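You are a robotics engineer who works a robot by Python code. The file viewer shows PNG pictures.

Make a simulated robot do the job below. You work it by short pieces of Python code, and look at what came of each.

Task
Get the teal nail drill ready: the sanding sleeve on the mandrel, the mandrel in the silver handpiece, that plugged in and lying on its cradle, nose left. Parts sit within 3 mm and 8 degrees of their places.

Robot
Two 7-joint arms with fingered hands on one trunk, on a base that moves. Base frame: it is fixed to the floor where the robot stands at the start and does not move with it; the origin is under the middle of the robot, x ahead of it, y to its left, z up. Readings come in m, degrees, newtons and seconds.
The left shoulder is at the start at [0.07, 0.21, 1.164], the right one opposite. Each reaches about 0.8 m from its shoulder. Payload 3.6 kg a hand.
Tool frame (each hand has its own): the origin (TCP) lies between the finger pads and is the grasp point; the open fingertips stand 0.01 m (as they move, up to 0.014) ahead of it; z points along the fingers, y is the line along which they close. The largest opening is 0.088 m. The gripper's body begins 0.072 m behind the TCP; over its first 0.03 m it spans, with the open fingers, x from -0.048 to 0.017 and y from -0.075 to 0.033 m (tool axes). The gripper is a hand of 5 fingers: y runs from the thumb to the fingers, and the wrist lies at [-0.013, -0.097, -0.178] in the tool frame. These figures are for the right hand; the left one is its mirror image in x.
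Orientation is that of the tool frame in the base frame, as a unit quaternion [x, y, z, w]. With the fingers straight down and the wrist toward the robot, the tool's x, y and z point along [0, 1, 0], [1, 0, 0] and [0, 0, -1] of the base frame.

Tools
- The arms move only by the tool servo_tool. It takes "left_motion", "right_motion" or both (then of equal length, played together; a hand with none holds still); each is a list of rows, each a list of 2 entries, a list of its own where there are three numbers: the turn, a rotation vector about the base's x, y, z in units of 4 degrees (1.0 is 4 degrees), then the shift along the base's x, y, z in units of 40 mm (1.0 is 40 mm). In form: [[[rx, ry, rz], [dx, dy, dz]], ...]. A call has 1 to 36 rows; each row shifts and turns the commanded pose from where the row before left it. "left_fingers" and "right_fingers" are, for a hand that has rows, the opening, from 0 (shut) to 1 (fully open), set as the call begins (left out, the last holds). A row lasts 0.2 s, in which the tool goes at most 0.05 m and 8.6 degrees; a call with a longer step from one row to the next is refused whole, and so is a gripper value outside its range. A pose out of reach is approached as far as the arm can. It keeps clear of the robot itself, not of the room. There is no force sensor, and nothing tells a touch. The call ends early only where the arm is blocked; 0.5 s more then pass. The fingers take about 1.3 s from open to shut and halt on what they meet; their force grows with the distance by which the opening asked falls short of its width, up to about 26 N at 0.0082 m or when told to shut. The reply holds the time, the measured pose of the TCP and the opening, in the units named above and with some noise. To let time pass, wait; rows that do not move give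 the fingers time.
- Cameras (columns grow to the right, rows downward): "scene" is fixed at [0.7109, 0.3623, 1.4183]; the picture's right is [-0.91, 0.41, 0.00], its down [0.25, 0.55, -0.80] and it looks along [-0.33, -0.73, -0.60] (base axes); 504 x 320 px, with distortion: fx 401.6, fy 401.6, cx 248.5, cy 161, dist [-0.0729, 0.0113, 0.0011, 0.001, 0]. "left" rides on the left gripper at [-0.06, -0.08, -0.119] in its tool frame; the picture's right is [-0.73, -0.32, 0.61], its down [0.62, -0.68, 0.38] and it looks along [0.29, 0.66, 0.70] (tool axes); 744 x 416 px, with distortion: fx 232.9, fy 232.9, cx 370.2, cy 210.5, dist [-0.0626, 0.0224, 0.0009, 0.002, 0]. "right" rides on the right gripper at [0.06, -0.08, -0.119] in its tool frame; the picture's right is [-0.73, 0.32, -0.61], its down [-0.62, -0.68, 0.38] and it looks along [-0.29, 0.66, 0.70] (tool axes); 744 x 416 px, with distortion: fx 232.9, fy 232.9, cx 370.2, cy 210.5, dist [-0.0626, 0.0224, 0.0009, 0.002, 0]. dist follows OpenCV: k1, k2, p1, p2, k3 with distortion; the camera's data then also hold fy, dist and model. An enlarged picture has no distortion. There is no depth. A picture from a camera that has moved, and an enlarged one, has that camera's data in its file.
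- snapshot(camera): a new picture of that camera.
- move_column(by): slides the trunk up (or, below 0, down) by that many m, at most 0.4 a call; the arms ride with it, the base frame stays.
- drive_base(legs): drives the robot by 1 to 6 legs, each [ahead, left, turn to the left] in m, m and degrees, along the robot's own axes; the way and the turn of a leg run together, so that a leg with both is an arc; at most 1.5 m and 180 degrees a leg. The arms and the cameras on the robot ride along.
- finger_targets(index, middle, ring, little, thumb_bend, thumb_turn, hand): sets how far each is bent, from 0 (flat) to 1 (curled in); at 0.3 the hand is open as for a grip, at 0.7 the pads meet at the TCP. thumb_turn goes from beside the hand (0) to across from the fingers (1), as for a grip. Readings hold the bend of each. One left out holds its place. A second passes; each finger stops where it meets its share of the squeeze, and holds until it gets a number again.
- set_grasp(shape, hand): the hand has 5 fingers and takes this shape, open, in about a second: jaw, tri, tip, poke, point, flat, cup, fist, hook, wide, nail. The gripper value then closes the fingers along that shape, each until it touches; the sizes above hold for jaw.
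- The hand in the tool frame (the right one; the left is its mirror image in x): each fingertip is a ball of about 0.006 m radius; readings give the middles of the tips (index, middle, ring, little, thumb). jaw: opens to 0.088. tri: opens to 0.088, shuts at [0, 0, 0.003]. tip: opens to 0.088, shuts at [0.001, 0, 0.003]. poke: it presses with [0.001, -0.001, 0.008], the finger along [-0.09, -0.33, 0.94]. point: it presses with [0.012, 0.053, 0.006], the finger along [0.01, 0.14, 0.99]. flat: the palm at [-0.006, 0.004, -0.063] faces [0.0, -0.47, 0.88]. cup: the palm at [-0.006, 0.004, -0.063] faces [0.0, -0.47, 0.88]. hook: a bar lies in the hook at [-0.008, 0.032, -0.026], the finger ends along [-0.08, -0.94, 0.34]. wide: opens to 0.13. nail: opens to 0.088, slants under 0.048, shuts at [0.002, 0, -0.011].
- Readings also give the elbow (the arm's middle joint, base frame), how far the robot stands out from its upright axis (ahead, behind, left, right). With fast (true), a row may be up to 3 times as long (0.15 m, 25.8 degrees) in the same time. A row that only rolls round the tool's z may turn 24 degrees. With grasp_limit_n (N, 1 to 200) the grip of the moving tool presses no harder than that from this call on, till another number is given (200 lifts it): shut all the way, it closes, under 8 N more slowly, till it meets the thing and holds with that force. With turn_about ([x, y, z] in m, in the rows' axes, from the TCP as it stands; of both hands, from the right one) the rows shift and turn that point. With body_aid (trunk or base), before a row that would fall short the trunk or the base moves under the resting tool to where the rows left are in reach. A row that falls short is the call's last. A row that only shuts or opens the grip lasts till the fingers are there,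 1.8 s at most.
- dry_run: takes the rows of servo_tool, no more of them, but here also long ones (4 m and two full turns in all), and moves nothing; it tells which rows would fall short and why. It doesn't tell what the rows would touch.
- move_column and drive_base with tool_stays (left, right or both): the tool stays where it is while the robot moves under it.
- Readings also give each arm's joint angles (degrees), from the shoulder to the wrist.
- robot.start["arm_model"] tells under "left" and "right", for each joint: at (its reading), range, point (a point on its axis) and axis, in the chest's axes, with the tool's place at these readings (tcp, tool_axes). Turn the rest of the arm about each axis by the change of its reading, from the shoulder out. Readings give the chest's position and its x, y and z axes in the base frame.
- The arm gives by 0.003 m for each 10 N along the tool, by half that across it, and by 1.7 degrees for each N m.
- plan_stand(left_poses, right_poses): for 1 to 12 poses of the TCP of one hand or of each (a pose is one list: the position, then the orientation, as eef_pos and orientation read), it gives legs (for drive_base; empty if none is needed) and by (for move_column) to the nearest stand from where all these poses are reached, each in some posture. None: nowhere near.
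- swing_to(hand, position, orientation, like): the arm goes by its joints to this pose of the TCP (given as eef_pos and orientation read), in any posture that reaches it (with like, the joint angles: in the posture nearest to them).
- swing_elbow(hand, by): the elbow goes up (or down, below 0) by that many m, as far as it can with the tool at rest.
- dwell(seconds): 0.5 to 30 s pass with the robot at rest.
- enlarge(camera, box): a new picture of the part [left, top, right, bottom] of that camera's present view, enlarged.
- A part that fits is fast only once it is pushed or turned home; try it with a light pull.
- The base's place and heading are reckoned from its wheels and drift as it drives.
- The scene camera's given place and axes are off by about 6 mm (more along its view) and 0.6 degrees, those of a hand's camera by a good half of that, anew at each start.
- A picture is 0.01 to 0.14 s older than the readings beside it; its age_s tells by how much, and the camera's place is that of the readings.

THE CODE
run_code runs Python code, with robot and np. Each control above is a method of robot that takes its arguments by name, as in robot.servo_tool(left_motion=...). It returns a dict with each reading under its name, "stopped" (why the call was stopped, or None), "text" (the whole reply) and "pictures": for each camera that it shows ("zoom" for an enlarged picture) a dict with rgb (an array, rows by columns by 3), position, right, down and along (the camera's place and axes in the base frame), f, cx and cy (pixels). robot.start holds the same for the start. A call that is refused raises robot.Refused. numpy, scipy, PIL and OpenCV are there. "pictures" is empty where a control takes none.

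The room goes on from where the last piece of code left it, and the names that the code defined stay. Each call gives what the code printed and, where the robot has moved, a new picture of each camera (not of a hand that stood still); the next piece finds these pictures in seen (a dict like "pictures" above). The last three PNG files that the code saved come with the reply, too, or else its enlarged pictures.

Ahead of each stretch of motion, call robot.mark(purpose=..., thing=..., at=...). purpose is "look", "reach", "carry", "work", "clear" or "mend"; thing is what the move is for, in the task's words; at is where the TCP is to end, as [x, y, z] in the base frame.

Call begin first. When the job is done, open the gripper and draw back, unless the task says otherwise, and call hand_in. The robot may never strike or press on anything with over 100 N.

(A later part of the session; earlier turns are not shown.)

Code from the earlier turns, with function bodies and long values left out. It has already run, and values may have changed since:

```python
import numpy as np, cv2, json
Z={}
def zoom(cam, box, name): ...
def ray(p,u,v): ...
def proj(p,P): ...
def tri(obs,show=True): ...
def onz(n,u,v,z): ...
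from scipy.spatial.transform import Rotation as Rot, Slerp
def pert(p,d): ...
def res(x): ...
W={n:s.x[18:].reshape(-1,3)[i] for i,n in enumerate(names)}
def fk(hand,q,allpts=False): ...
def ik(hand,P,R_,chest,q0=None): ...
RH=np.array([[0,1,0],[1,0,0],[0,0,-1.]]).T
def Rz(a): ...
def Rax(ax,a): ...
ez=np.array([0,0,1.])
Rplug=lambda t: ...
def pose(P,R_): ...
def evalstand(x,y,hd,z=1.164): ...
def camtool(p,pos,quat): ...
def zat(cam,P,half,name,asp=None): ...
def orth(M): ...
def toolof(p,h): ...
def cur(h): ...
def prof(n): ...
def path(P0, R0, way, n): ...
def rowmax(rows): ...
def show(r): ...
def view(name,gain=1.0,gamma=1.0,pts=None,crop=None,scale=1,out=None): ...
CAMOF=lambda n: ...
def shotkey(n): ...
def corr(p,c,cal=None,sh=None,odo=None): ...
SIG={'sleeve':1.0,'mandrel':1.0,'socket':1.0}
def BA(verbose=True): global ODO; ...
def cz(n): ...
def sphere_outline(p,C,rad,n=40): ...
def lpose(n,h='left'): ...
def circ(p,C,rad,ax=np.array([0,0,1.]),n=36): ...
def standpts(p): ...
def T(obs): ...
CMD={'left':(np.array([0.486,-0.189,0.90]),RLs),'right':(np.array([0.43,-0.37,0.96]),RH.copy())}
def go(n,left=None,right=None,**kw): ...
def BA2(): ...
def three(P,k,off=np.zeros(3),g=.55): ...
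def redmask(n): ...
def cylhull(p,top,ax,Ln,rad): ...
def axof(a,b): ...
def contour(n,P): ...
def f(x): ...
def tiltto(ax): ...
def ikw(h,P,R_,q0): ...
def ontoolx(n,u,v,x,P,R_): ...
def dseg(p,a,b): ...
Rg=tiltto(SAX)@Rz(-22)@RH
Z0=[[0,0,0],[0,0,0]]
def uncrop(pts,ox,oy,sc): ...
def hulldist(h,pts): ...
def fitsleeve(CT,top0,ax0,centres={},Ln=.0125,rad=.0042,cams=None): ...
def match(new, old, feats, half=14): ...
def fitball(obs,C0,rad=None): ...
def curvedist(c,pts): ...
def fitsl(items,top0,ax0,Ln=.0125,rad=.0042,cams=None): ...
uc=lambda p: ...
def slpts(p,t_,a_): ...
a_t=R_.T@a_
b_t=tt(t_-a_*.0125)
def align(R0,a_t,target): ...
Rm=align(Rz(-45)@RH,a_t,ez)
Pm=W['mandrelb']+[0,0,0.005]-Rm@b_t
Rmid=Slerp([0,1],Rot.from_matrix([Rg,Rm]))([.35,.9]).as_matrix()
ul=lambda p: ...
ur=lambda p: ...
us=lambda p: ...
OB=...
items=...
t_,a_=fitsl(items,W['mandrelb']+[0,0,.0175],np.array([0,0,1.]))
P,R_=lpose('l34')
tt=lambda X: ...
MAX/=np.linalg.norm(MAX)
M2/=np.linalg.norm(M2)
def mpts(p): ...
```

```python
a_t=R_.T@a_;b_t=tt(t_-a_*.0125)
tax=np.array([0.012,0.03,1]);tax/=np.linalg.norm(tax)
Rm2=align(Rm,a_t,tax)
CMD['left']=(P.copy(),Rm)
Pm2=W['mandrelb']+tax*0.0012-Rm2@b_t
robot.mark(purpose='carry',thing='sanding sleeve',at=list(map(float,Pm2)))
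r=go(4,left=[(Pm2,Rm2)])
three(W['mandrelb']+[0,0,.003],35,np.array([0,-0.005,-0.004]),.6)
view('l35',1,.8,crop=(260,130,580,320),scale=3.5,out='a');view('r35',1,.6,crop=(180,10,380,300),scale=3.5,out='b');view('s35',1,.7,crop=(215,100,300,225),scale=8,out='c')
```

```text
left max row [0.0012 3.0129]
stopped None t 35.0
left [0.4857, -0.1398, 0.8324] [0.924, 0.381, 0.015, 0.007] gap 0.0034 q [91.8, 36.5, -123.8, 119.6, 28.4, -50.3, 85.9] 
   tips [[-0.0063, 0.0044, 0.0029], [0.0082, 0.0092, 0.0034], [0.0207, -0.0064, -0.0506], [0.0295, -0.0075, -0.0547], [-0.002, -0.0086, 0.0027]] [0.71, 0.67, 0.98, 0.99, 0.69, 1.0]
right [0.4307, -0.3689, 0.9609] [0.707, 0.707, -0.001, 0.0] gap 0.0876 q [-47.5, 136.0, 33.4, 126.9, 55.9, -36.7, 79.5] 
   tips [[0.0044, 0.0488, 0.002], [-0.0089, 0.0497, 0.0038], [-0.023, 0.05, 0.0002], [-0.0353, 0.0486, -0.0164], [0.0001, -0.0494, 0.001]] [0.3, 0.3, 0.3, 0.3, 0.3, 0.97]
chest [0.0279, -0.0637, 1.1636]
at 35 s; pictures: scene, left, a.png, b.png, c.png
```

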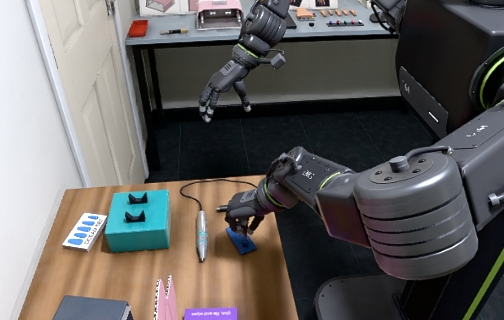

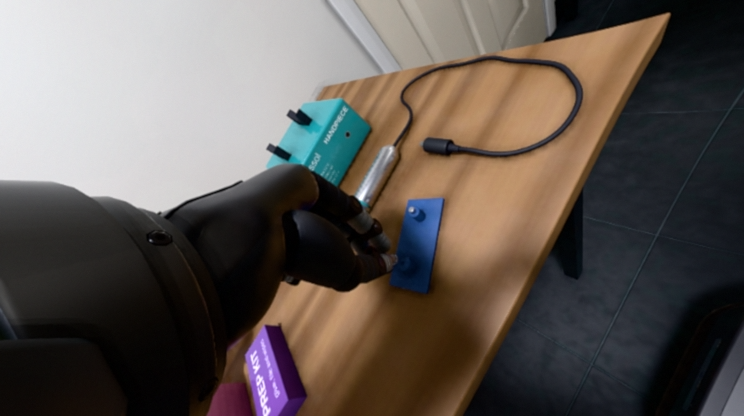

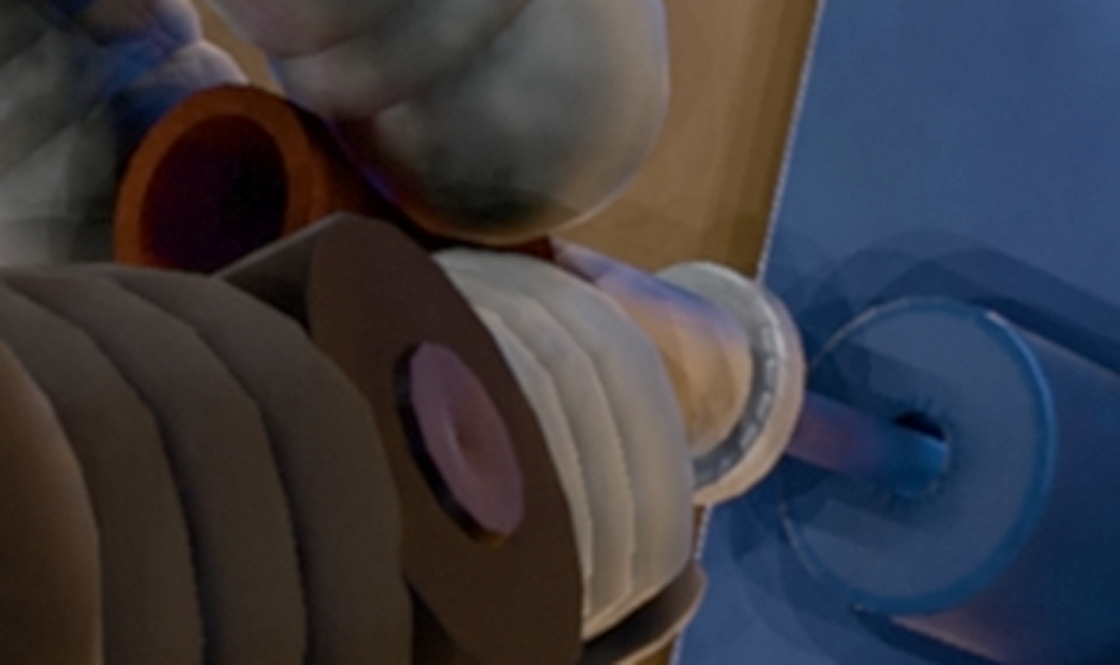

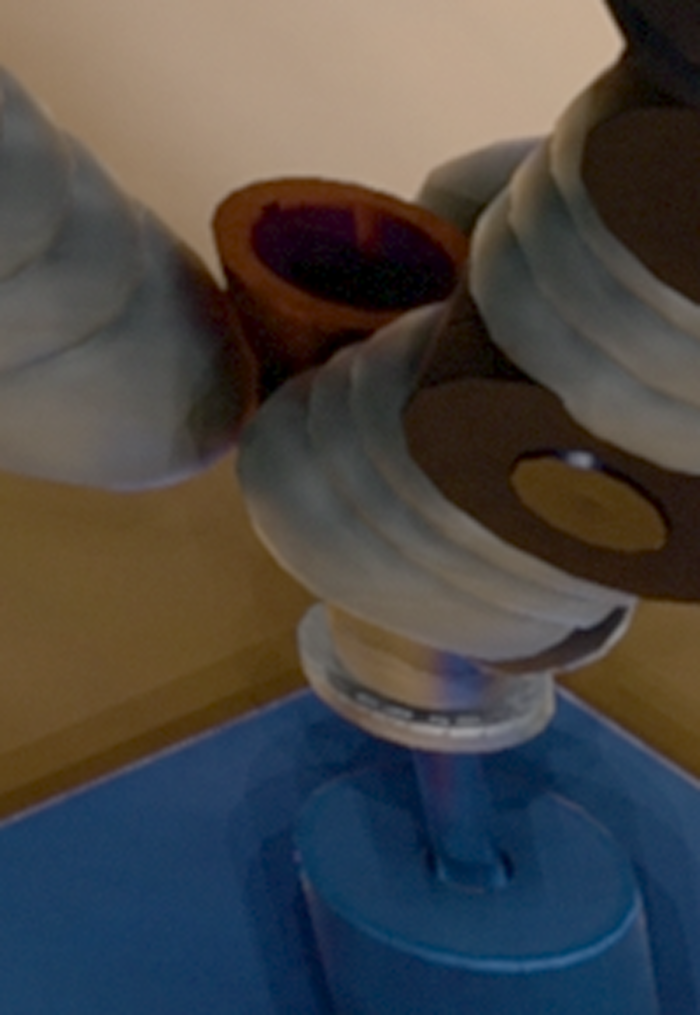

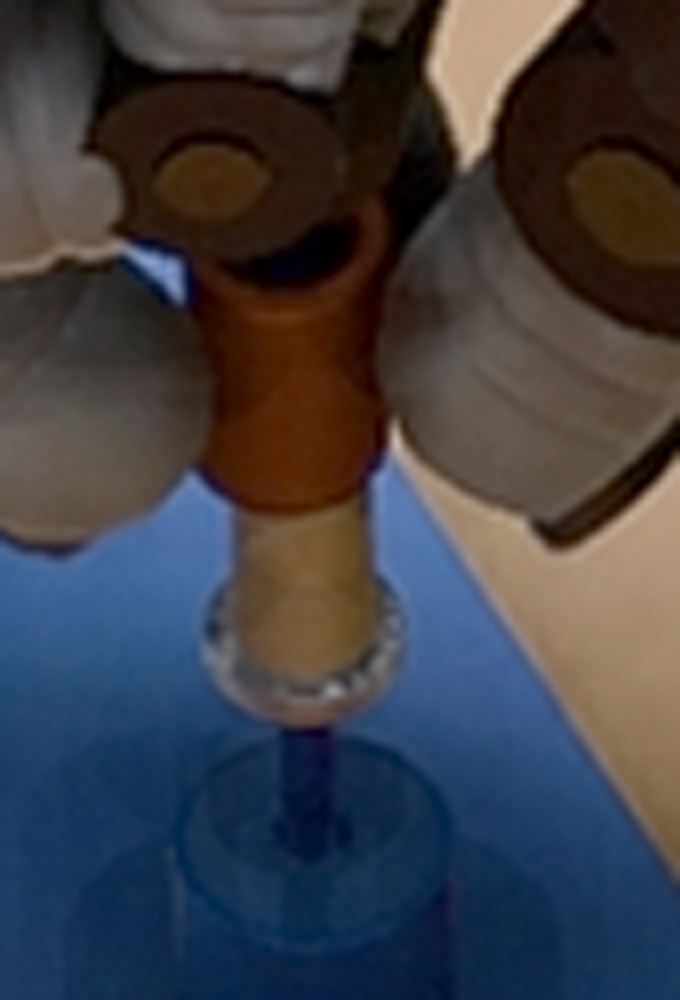

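```python
OB+=[('l35','flb',*ul([(695,380)])[0]),('r35','flb',*ur([(425,668)])[0]),('l35','hob',*ul([(917,457)])[0]),('r35','hob',*ur([(469,864)])[0])]
zat('left',W['socket']+[-0.02,0,0.0],75,'l36')
def findsocket(n):
    p=cz(n);g=proj(p,W['socket']);im=cv2.GaussianBlur(Z[n]['rgb'].astype(np.float32),(0,0),1)
    m=((im[...,1]<im[...,0]*1.25)).astype(np.uint8);k,lab,st,ce=cv2.connectedComponentsWithStats(m)
    i=min([i for i in range(1,k) if 100<st[i,4]<6000],key=lambda i:np.linalg.norm(ce[i]-g));print('socket',n,ce[i],g,st[i,4]);return (n,'socket',*map(float,ce[i]))
OB.append(findsocket('l36'))
BA(False)
items=[('l35','to',ul([(113,240),(122,185),(157,127),(192,97),(230,83),(280,97),(312,140),(328,195)])),
('l35','ti',ul([(138,215),(162,155),(203,121),(238,113),(271,135),(286,185),(280,228),(152,260)])),
('l35','hull',ul([(552,243)])),
('r35','to',ur([(213,235),(225,200),(262,182),(310,178),(370,188),(430,215),(465,245),(230,275),(275,315)])),
('r35','ti',ur([(251,238),(270,210),(320,203),(385,215),(440,250),(457,278),(275,280),(330,303),(390,310)])),
('s35','hull',us([(197,465),(220,495),(260,512),(310,513),(355,493),(382,460),(389,425),(388,230),(190,290)])),
('s35','ti',us([(226,268),(255,286),(295,289),(335,272),(355,240)]))]
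t_,a_=fitsl(items,W['mandrelb']+[0,0,.014],np.array([0,0,1.]))
P,R_=lpose('l35');tt=lambda X:R_.T@(X-P)
print('TCP',P,CMD['left'][0]);print('sleeve top',t_,'bottom',t_-a_*.0125,'axis',a_,np.degrees(np.arccos(a_[2])));print('mandrel top',W['mandrelb'],W['flb'],W['hob'])
print('tool top',tt(t_),'bottom',tt(t_-a_*.0125),'axis',R_.T@a_)
print('offset mm',(t_-a_*.0125-W['mandrelb'])*1000)
```

```text
socket l36 [324.3362 234.7667] [323.9697 238.7452] 583
rms 1.04 sd [0.0623 0.0496 0.0697] [0.8008 0.9815]
TCP [ 0.4853 -0.1392  0.8316] [ 0.4845 -0.139   0.8334]
sleeve top [ 0.4886 -0.14    0.834 ] bottom [ 0.4885 -0.1404  0.8215] axis [0.0062 0.0338 0.9994] 1.9713755566974618
mandrel top [ 0.4877 -0.1403  0.8221] [ 0.4875 -0.1408  0.8083] [ 0.4871 -0.1415  0.7945]
tool top [ 0.0018  0.0029 -0.0023] bottom [0.0012 0.0029 0.0102] axis [ 0.0509  0.0044 -0.9987]
offset mm [ 0.8303 -0.1125 -0.6538]
at 35 s; pictures: l36.png
```

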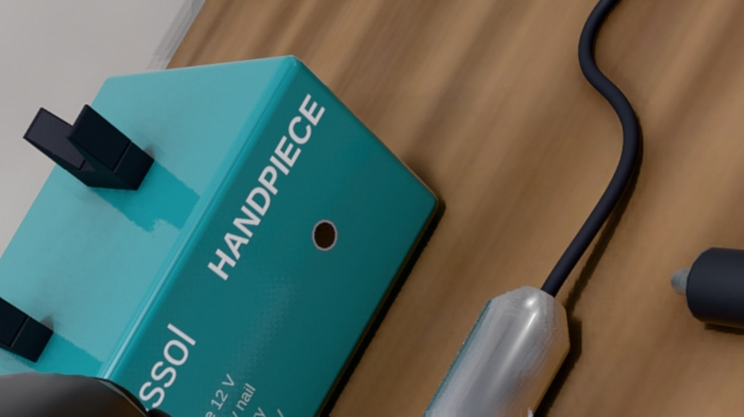

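```python
steps=np.array([(-0.0008,0.0,-0.0002),(-0.0001,0,-0.0012),(0,-0.0001,-0.002),(0,-0.0001,-0.0026)])
robot.mark(purpose='work',thing='sanding sleeve',at=list(map(float,P+steps.sum(0))))
r=robot.servo_tool(left_motion=[[[0,0,0],list(map(float,s/0.04))] for s in steps]);show(r);CMD['left']=(P+steps.sum(0),Rm2)
three(W['mandrelb']+[0,0,.003],37,np.array([0,-0.005,-0.004]),.6)
view('l37',1,.8,crop=(260,130,580,320),scale=3.5,out='a');view('r37',1,.6,crop=(180,10,380,300),scale=3.5,out='b');view('s37',1,.7,crop=(215,100,300,225),scale=8,out='c')
```

```text
stopped None t 36.8
left [0.4849, -0.1386, 0.8267] [0.924, 0.381, 0.015, 0.007] gap 0.0034 q [90.9, 36.3, -123.6, 119.3, 27.6, -50.6, 86.2] 
   tips [[-0.0063, 0.0044, 0.0029], [0.0082, 0.0092, 0.0034], [0.0207, -0.0064, -0.0506], [0.0295, -0.0075, -0.0547], [-0.002, -0.0086, 0.0027]] [0.71, 0.67, 0.98, 0.99, 0.69, 1.0]
right [0.4307, -0.369, 0.9609] [0.707, 0.707, -0.001, 0.0] gap 0.0876 q [-47.5, 136.0, 33.4, 126.9, 55.9, -36.7, 79.5] 
   tips [[0.0044, 0.0488, 0.002], [-0.0089, 0.0497, 0.0038], [-0.023, 0.05, 0.0002], [-0.0353, 0.0486, -0.0164], [0.0001, -0.0494, 0.001]] [0.3, 0.3, 0.3, 0.3, 0.3, 0.97]
chest [0.0279, -0.0637, 1.1636]
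at 37 s; pictures: scene, left, a.png, b.png, c.png
```

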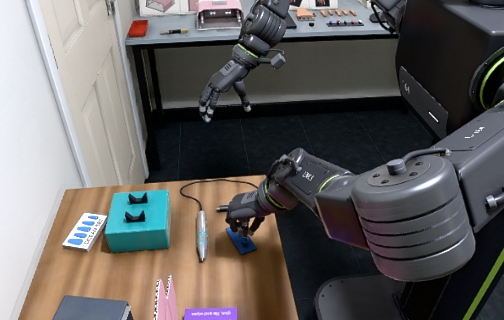

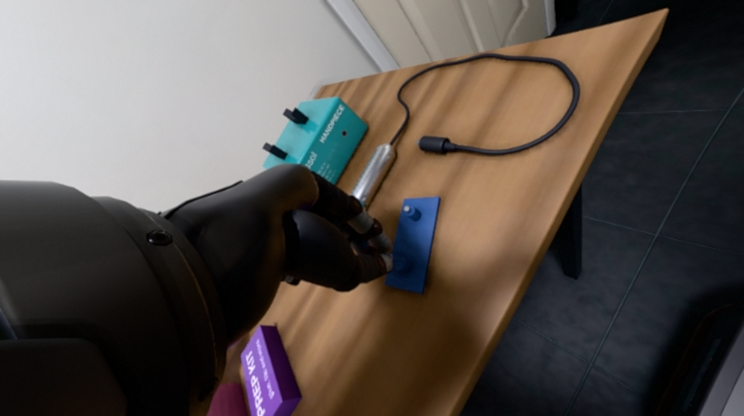

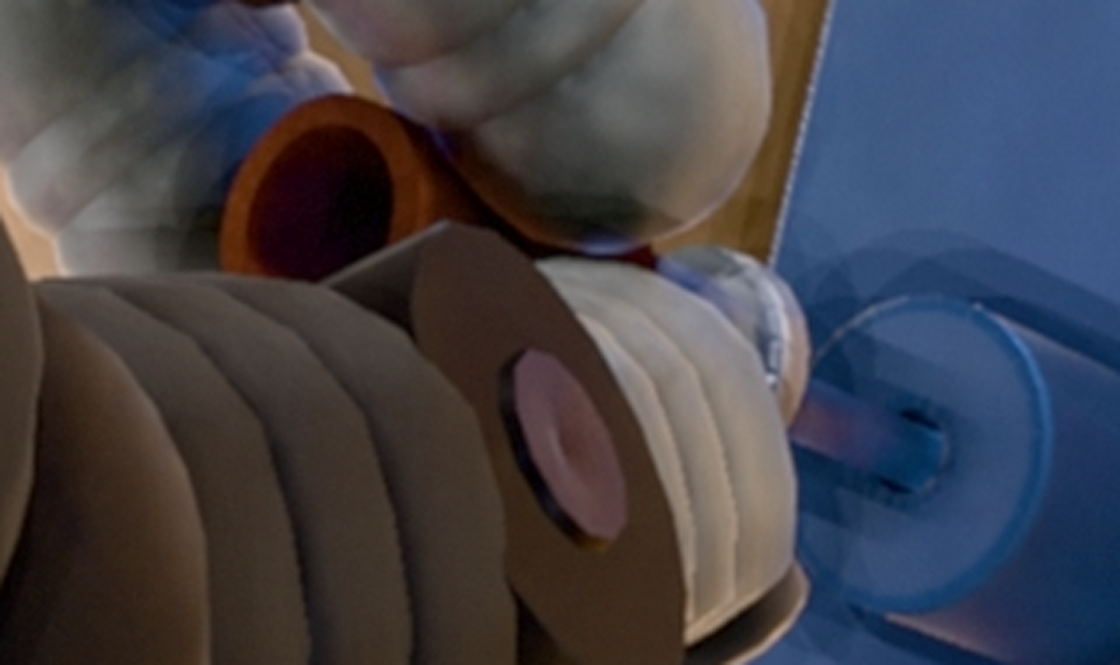

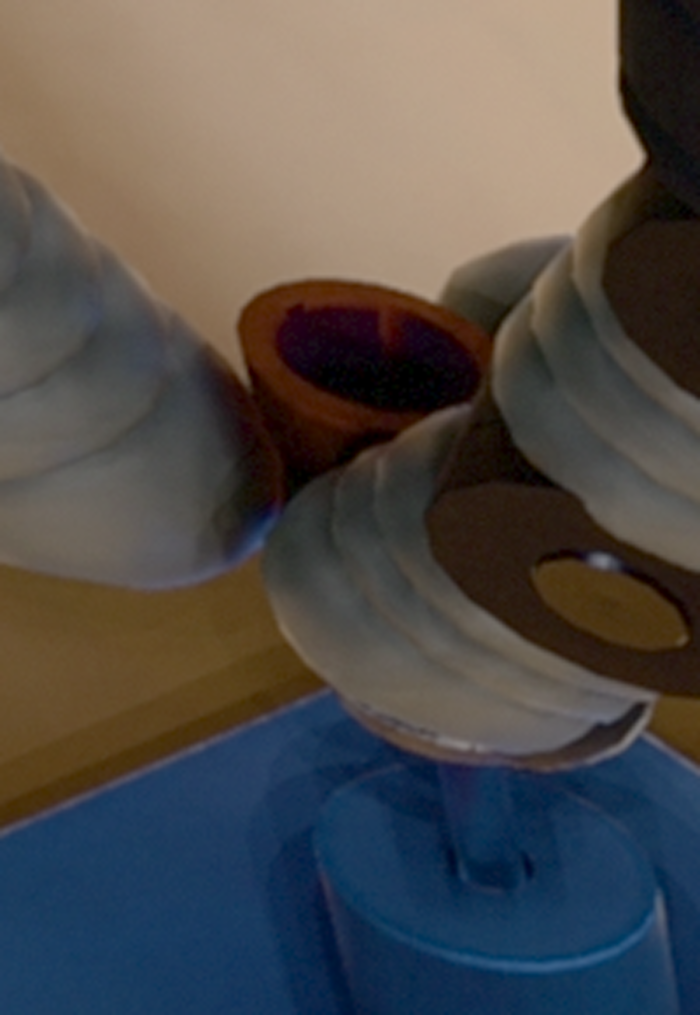

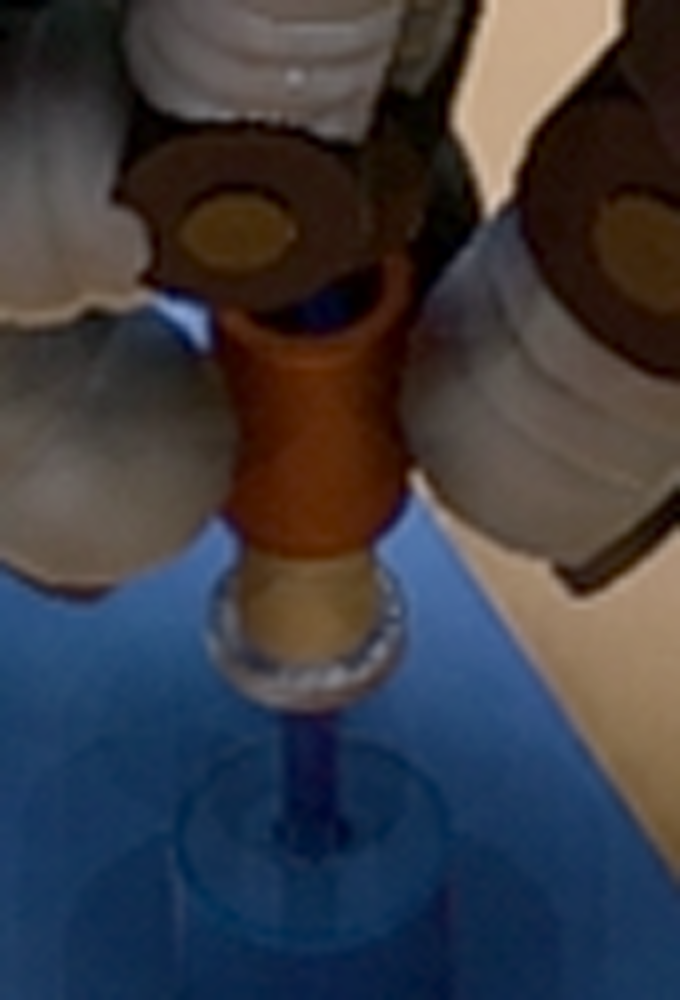

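```python
steps=np.array([(0,0,-0.002),(0,0,-0.0025),(0,0,-0.002),(0,0,-0.0015),(0,0,-0.0012)])
Pn=CMD['left'][0]+steps.sum(0)
robot.mark(purpose='work',thing='sanding sleeve',at=list(map(float,Pn)))
r=robot.servo_tool(left_motion=[[[0,0,0],list(map(float,s/0.04))] for s in steps]);show(r);CMD['left']=(Pn,Rm2)
three(W['mandrelb']+[0,0,-.003],38,np.array([0,-0.005,0.002]),.6)
view('l38',1,.8,crop=(260,130,580,320),scale=3.5,out='a');view('r38',1,.6,crop=(180,10,380,300),scale=3.5,out='b');view('s38',1,.7,crop=(215,100,300,225),scale=8,out='c')
```

```text
stopped None t 38.1
left [0.4838, -0.139, 0.8205] [0.924, 0.381, 0.014, 0.007] gap 0.0034 q [89.5, 36.1, -123.6, 118.4, 26.3, -50.3, 86.5] 
   tips [[-0.0063, 0.0044, 0.0029], [0.0082, 0.0092, 0.0034], [0.0207, -0.0064, -0.0506], [0.0295, -0.0075, -0.0547], [-0.002, -0.0086, 0.0027]] [0.71, 0.67, 0.98, 0.99, 0.69, 1.0]
right [0.4307, -0.369, 0.9609] [0.707, 0.707, -0.001, 0.0] gap 0.0876 q [-47.5, 136.0, 33.4, 126.9, 55.9, -36.7, 79.5] 
   tips [[0.0044, 0.0488, 0.002], [-0.0089, 0.0497, 0.0038], [-0.023, 0.05, 0.0002], [-0.0353, 0.0486, -0.0164], [0.0001, -0.0494, 0.001]] [0.3, 0.3, 0.3, 0.3, 0.3, 0.97]
chest [0.0279, -0.0637, 1.1636]
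at 38 s; pictures: scene, left, a.png, b.png, c.png
```

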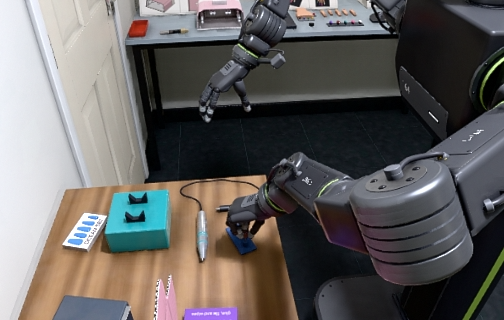

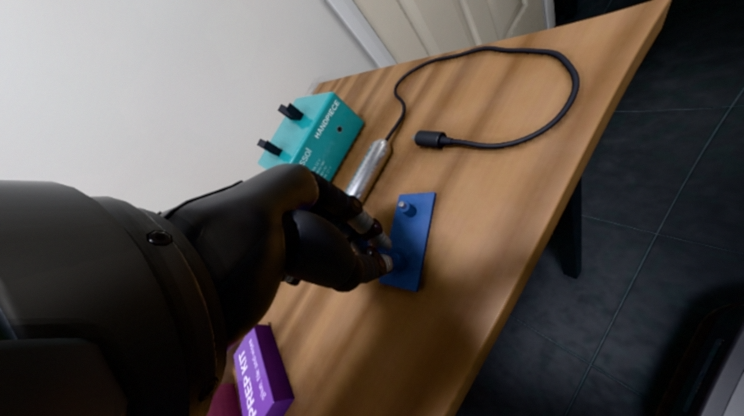

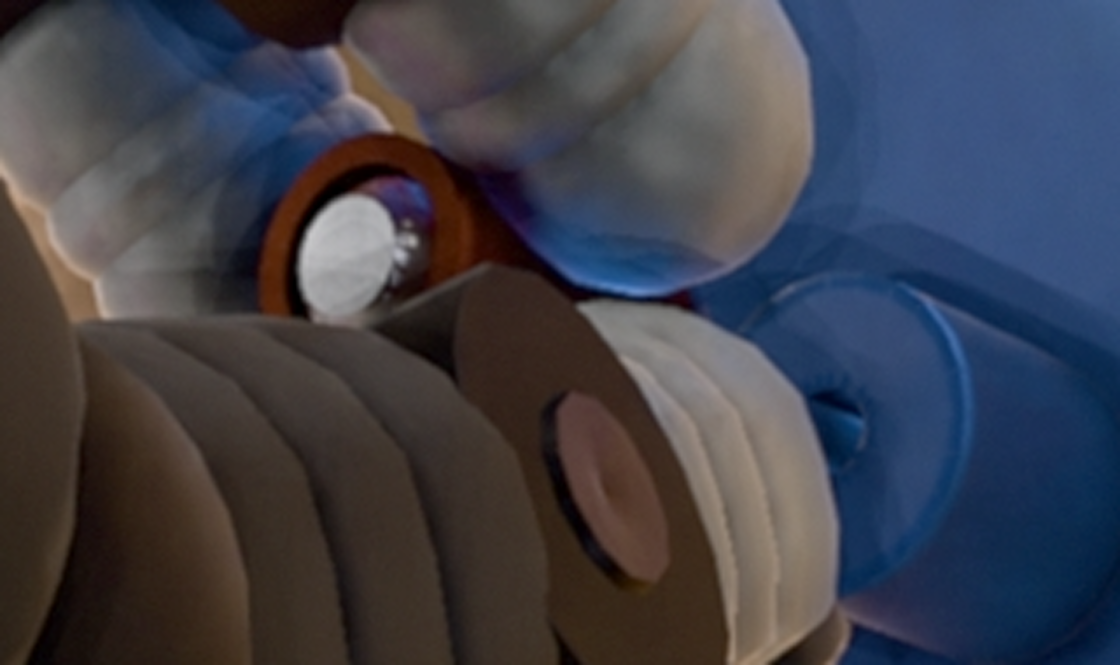

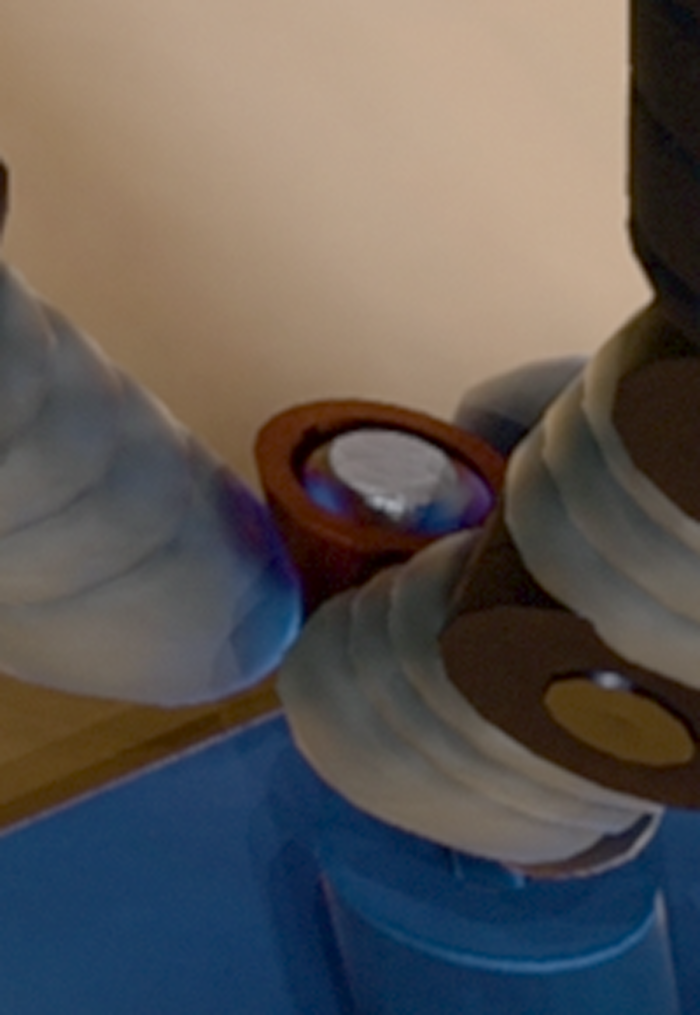

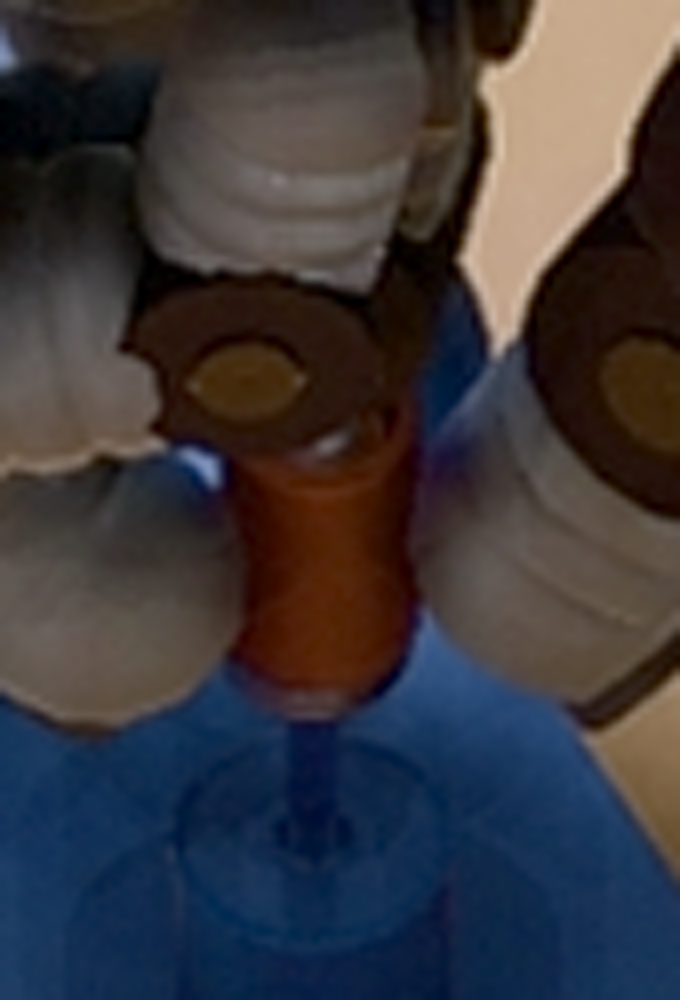

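```python
zat('left',W['socket']+[-0.02,0,0.0],75,'l39');OB.append(findsocket('l39'))
OB+=[('l38','hob',*ul([(835,432)])[0]),('r38','hob',*ur([(488,866)])[0]),('s38','hob',*us([(313,838)])[0])]
OB+=match('r38','r34',['c3b'],14)
BA(False)
items=[('l38','to',ul([(258,290),(266,235),(300,178),(338,146),(378,133),(425,147),(458,190),(474,245)])),
('l38','ti',ul([(290,275),(310,205),(350,170),(385,163),(418,185),(433,235),(426,278)])),
('r38','to',ur([(254,455),(266,422),(302,403),(350,399),(410,410),(470,438),(503,465),(272,497),(315,537)])),
('r38','ti',ur([(291,459),(310,431),(360,424),(425,436),(480,471),(497,499),(315,501),(370,524),(430,531)])),
('s38','hull',us([(225,655),(250,680),(290,693),(340,690),(390,665),(414,628),(419,590),(418,410),(225,480)])),
('s38','ti',us([(262,462),(290,468),(325,467),(362,450),(386,415)]))]
t_,a_=fitsl(items,W['mandrelb']+[0,0,.0],np.array([0,0,1.]))
MT2=T([('l38',*ul([(346,256)])[0]),('r38',*ur([(388,460)])[0])])
P,R_=lpose('l38');tt=lambda X:R_.T@(X-P)
print('TCP',P,CMD['left'][0],cur('left')[0]);print('sleeve top',t_,'bottom',t_-a_*.0125,'axis',a_,np.degrees(np.arccos(a_[2])));print('mandrel top',MT2,W['mandrelb'],W['flb'],W['hob'])
print('tool top',tt(t_),'bottom',tt(t_-a_*.0125),'axis',R_.T@a_)
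view('s38',1,.7,slpts(cz('s38'),t_,a_),crop=(215,130,300,225),scale=8,out='c')
```

```text
socket l39 [325.3233 243.3487] [326.8762 242.1647] 631
[('r38', 'c3b', 118.578208734604, 277.80658102217575)]
rms 1.11 sd [0.0658 0.0515 0.0729] [0.8774 1.1306]
[ 0.4873 -0.1404  0.8223] res mm [np.float64(0.1), np.float64(0.1)]
TCP [ 0.4841 -0.1398  0.8187] [ 0.4844 -0.1394  0.8164] [ 0.4844 -0.1396  0.8189]
sleeve top [ 0.4871 -0.1406  0.8217] bottom [ 0.4873 -0.1409  0.8092] axis [-0.0184  0.0164  0.9997] 1.414737408232726
mandrel top [ 0.4873 -0.1404  0.8223] [ 0.4878 -0.1404  0.8222] [ 0.4876 -0.1409  0.8084] [ 0.4872 -0.1415  0.7946]
tool top [ 0.0016  0.0028 -0.0028] bottom [0.0013 0.0028 0.0097] axis [ 0.0192 -0.0002 -0.9998]
at 38 s; pictures: l39.png, c.png
```

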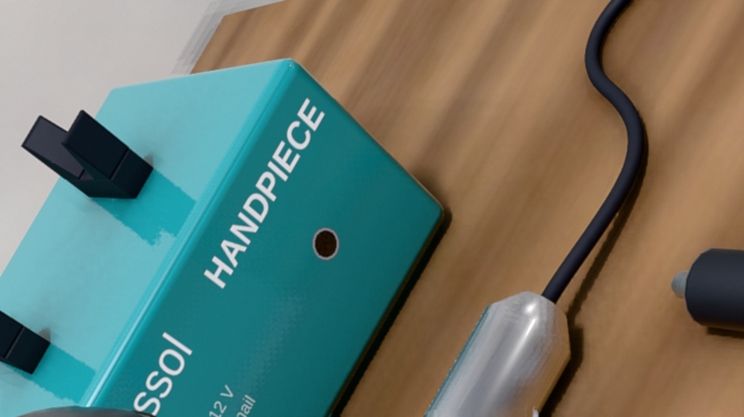

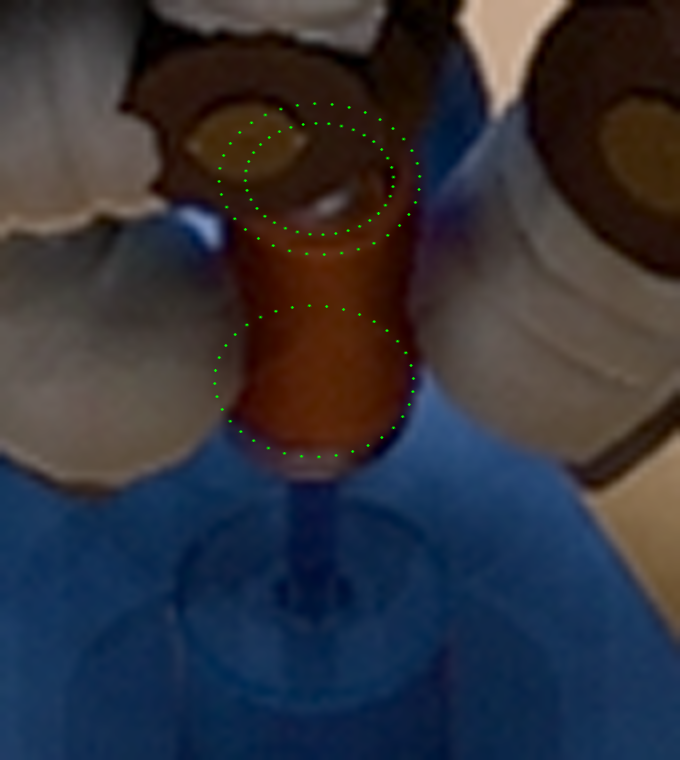

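```python
steps=np.array([(0,0,-0.0013),(0,0,-0.0012)])
Pn=CMD['left'][0]+steps.sum(0)
robot.mark(purpose='work',thing='sanding sleeve',at=list(map(float,Pn)))
r=robot.servo_tool(left_motion=[[[0,0,0],list(map(float,s/0.04))] for s in steps]);show(r);CMD['left']=(Pn,Rm2)
print(cur('left')[0])
three(W['mandrelb']+[0,0,-.003],40,np.array([0,-0.005,0.002]),.6)
view('l40',1,.8,crop=(260,130,580,320),scale=3.5,out='a');view('r40',1,.6,crop=(180,10,380,300),scale=3.5,out='b');view('s40',1,.7,crop=(215,100,300,225),scale=8,out='c')
```

```text
stopped None t 39.0
left [0.4859, -0.1406, 0.8166] [0.924, 0.381, 0.015, 0.007] gap 0.0034 q [89.0, 36.0, -123.6, 118.1, 25.8, -50.3, 86.6] 
   tips [[-0.0063, 0.0044, 0.0029], [0.0082, 0.0092, 0.0034], [0.0207, -0.0064, -0.0506], [0.0295, -0.0075, -0.0547], [-0.002, -0.0086, 0.0027]] [0.71, 0.67, 0.98, 0.99, 0.69, 1.0]
right [0.4306, -0.369, 0.9609] [0.707, 0.707, -0.001, 0.0] gap 0.0876 q [-47.5, 136.0, 33.4, 126.9, 55.9, -36.7, 79.5] 
   tips [[0.0044, 0.0488, 0.002], [-0.0089, 0.0497, 0.0038], [-0.023, 0.05, 0.0002], [-0.0353, 0.0486, -0.0164], [0.0001, -0.0494, 0.001]] [0.3, 0.3, 0.3, 0.3, 0.3, 0.97]
chest [0.0279, -0.0637, 1.1636]
[ 0.4837 -0.141   0.8154]
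at 39 s; pictures: scene, a.png, b.png, c.png
```

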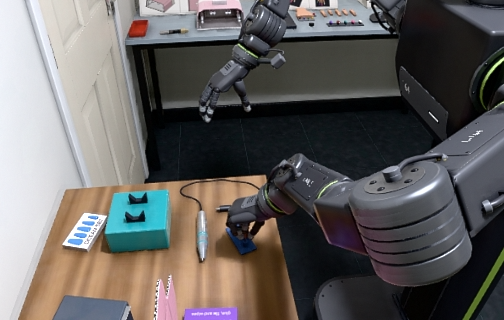

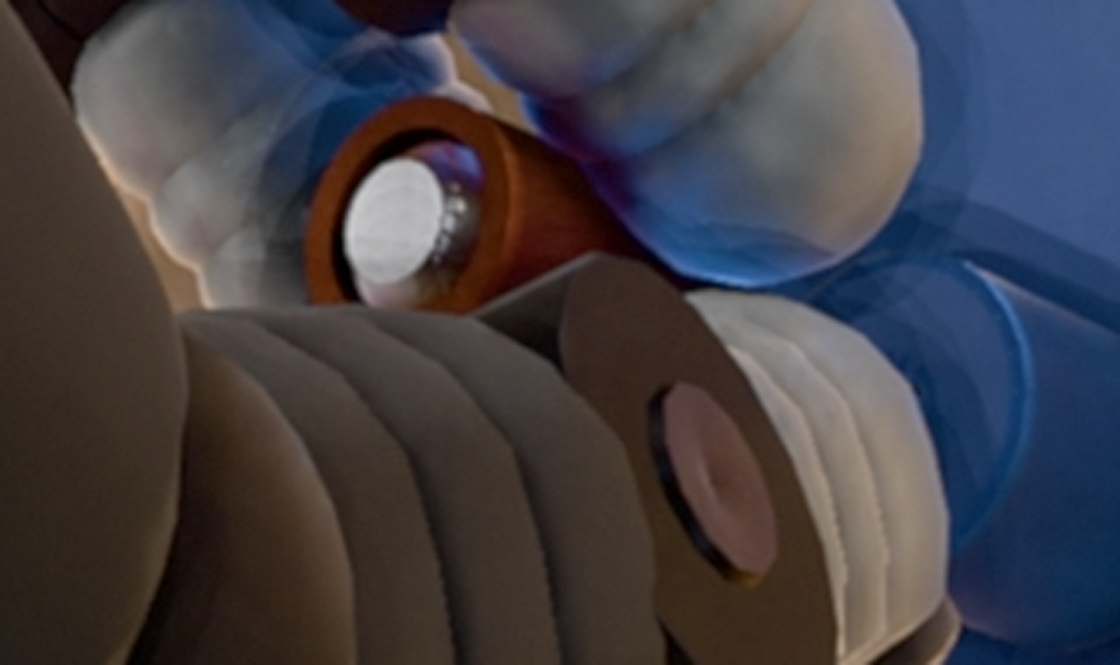

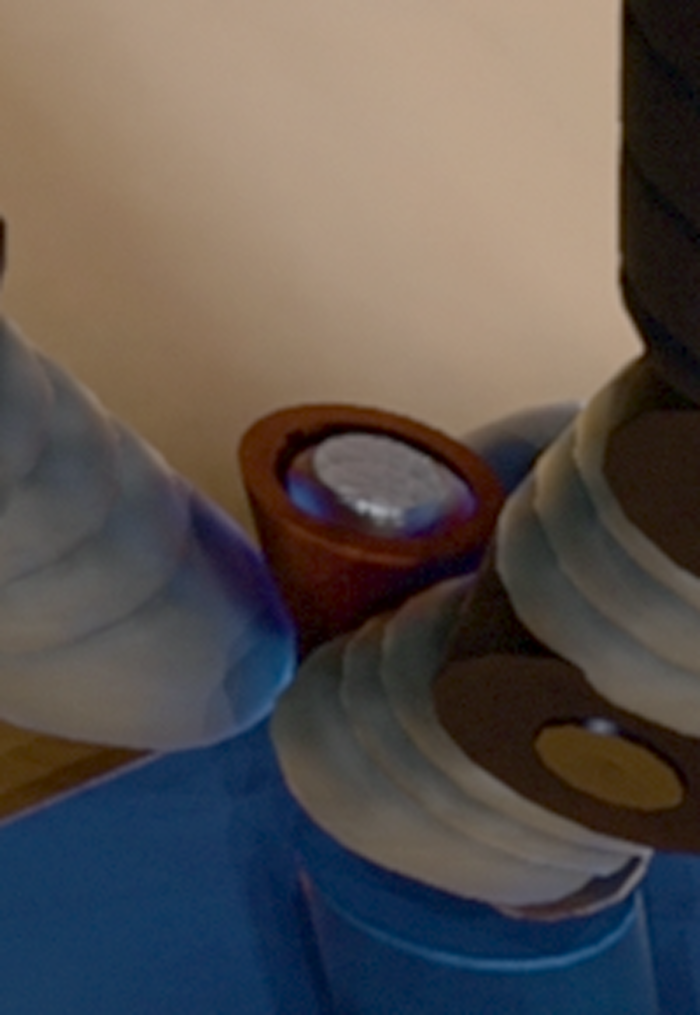

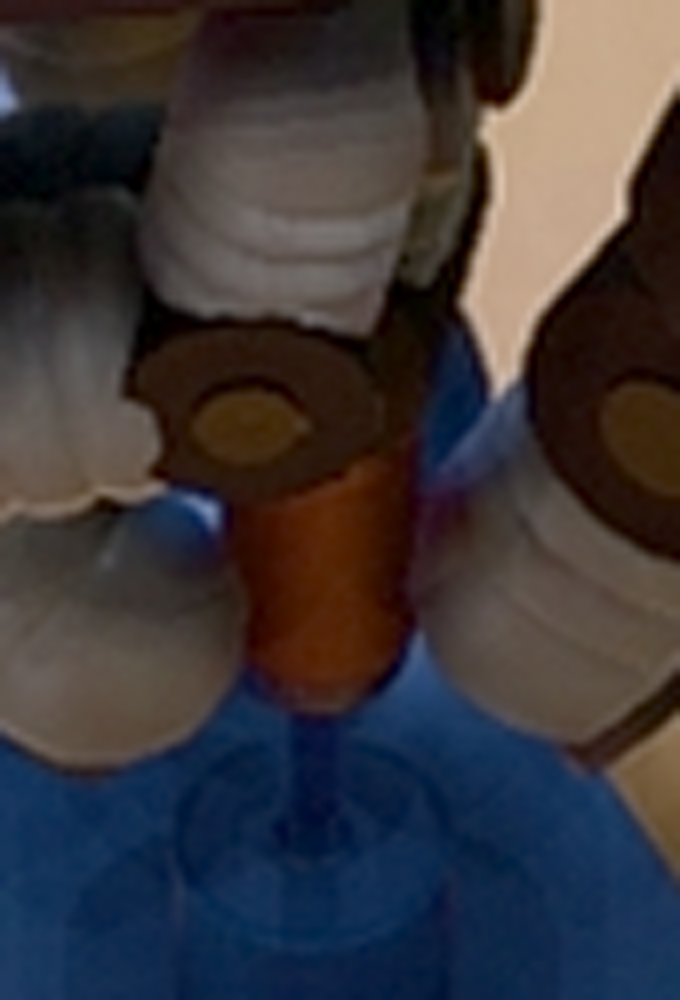

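```python
steps=np.array([(0,-0.0002,0.002),(0,-0.0002,0.003),(0,0,0.002)])
Pn=CMD['left'][0]+steps.sum(0)
robot.mark(purpose='carry',thing='mandrel',at=list(map(float,Pn)))
r=robot.servo_tool(left_motion=[[[0,0,0],list(map(float,s/0.04))] for s in steps]);show(r);CMD['left']=(Pn,Rm2)
print(cur('left')[0])
three(W['mandrelb']+[0,0,-.003],41,np.array([0,-0.005,0.002]),.6)
view('l41',1,.8,crop=(200,130,520,320),scale=3.5,out='a');view('r41',1,.6,crop=(180,10,380,300),scale=3.5,out='b');view('s41',1,.7,crop=(215,100,300,225),scale=8,out='c')
```

```text
stopped None t 40.1
left [0.4842, -0.1408, 0.8231] [0.924, 0.381, 0.015, 0.007] gap 0.0034 q [89.9, 36.2, -123.3, 118.9, 26.9, -50.7, 86.2] 
   tips [[-0.0063, 0.0044, 0.0029], [0.0082, 0.0092, 0.0034], [0.0207, -0.0064, -0.0506], [0.0295, -0.0075, -0.0547], [-0.002, -0.0086, 0.0027]] [0.71, 0.67, 0.98, 0.99, 0.69, 1.0]
right [0.4307, -0.369, 0.9609] [0.707, 0.707, -0.001, 0.0] gap 0.0876 q [-47.5, 136.0, 33.4, 126.9, 55.9, -36.7, 79.5] 
   tips [[0.0044, 0.0488, 0.002], [-0.0089, 0.0497, 0.0038], [-0.023, 0.05, 0.0002], [-0.0353, 0.0486, -0.0164], [0.0001, -0.0494, 0.001]] [0.3, 0.3, 0.3, 0.3, 0.3, 0.97]
chest [0.0279, -0.0637, 1.1636]
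[ 0.4831 -0.1409  0.8232]
at 40 s; pictures: scene, left, a.png, b.png, c.png
```

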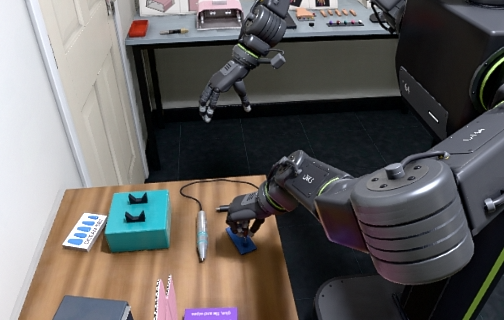

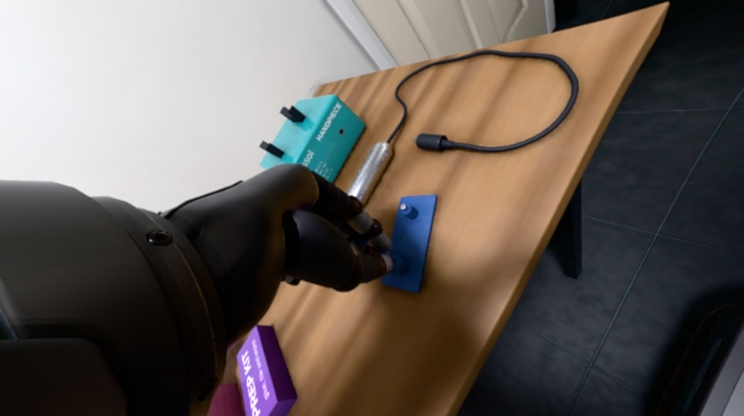

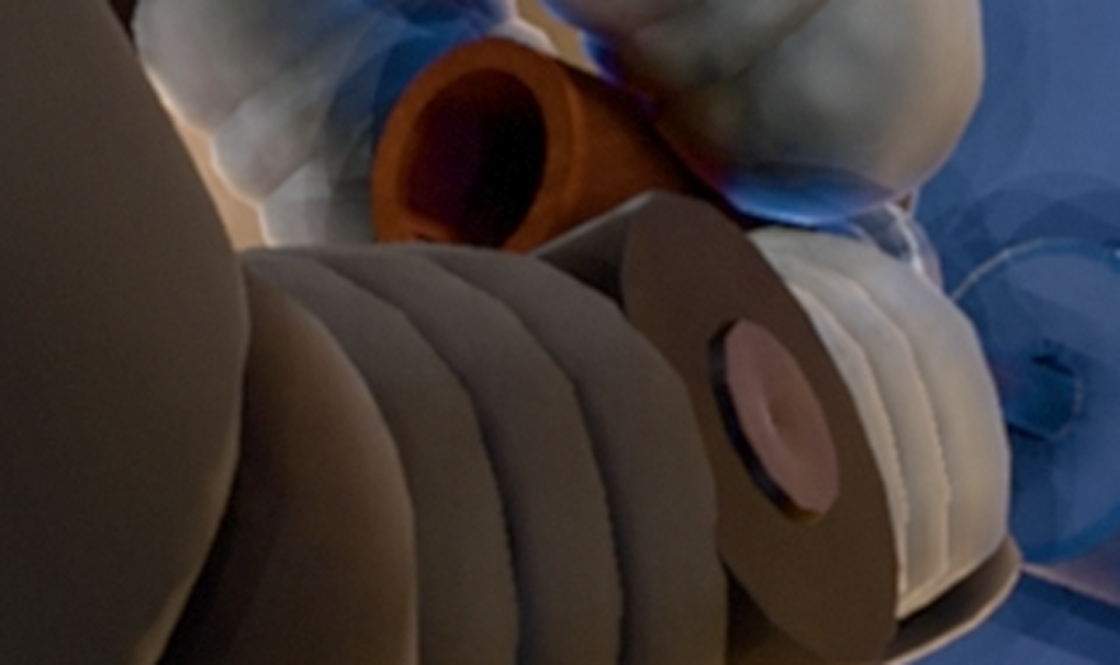

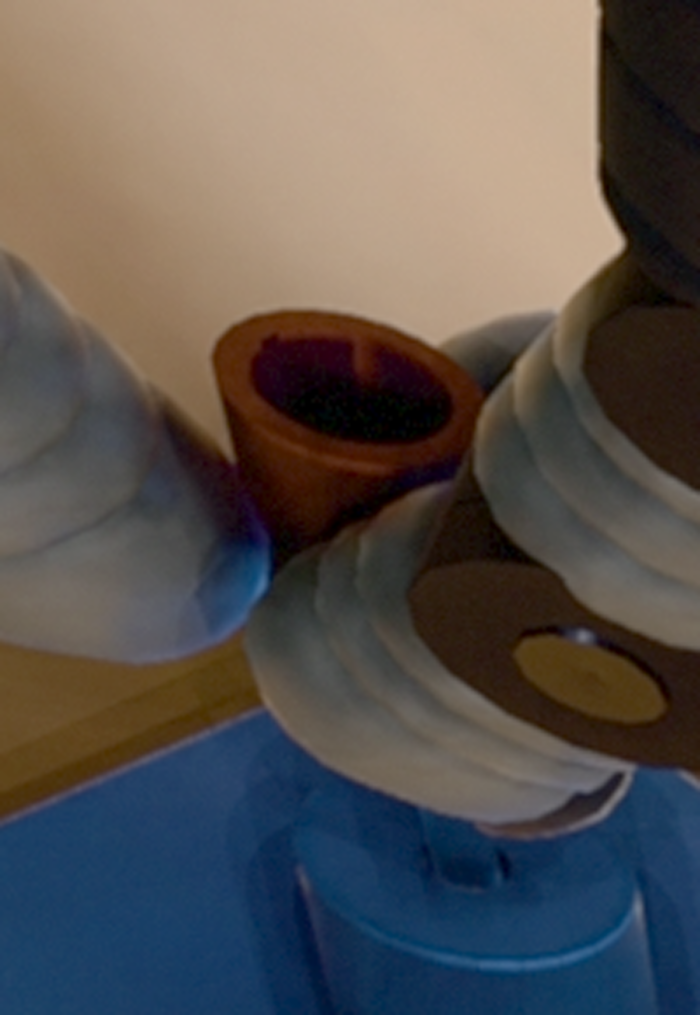

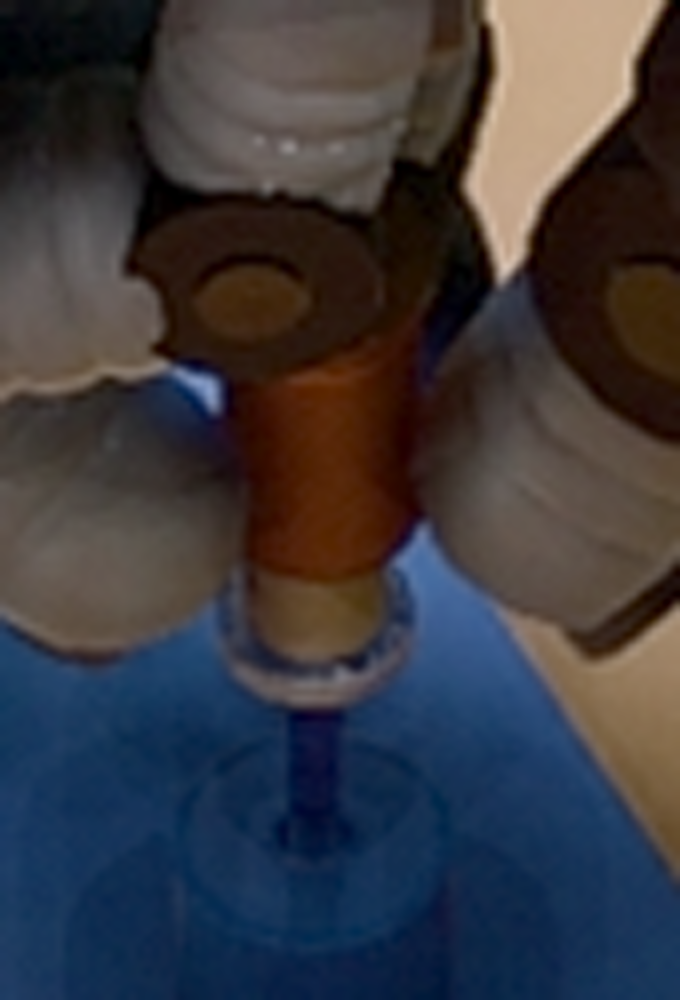

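```python
robot.mark(purpose='mend',thing='sanding sleeve',at=list(map(float,CMD['left'][0])))
r=robot.servo_tool(left_motion=[Z0],left_fingers=0.10);show(r)
three(W['mandrelb']+[0,0,-.003],42,np.array([0,-0.005,0.002]),.6)
view('l42',1,.8,crop=(200,130,520,320),scale=3.5,out='a');view('r42',1,.6,crop=(180,10,380,300),scale=3.5,out='b');view('s42',1,.7,crop=(215,100,300,225),scale=8,out='c')
```

```text
stopped None t 40.7
left [0.4841, -0.1409, 0.8234] [0.924, 0.381, 0.015, 0.007] gap 0.0075 q [89.9, 36.2, -123.3, 118.9, 26.9, -50.7, 86.2] 
   tips [[-0.0069, 0.0065, 0.0027], [0.0086, 0.0126, 0.0032], [0.0207, -0.0064, -0.0506], [0.0295, -0.0075, -0.0547], [-0.0009, -0.01, 0.0018]] [0.7, 0.65, 0.98, 0.99, 0.67, 1.0]
right [0.4307, -0.369, 0.9609] [0.707, 0.707, -0.001, 0.0] gap 0.0876 q [-47.5, 136.0, 33.4, 126.9, 55.9, -36.7, 79.5] 
   tips [[0.0044, 0.0488, 0.002], [-0.0089, 0.0497, 0.0038], [-0.023, 0.05, 0.0002], [-0.0353, 0.0486, -0.0164], [0.0001, -0.0494, 0.001]] [0.3, 0.3, 0.3, 0.3, 0.3, 0.97]
chest [0.0279, -0.0637, 1.1636]
at 41 s; pictures: scene, left, a.png, b.png, c.png
```

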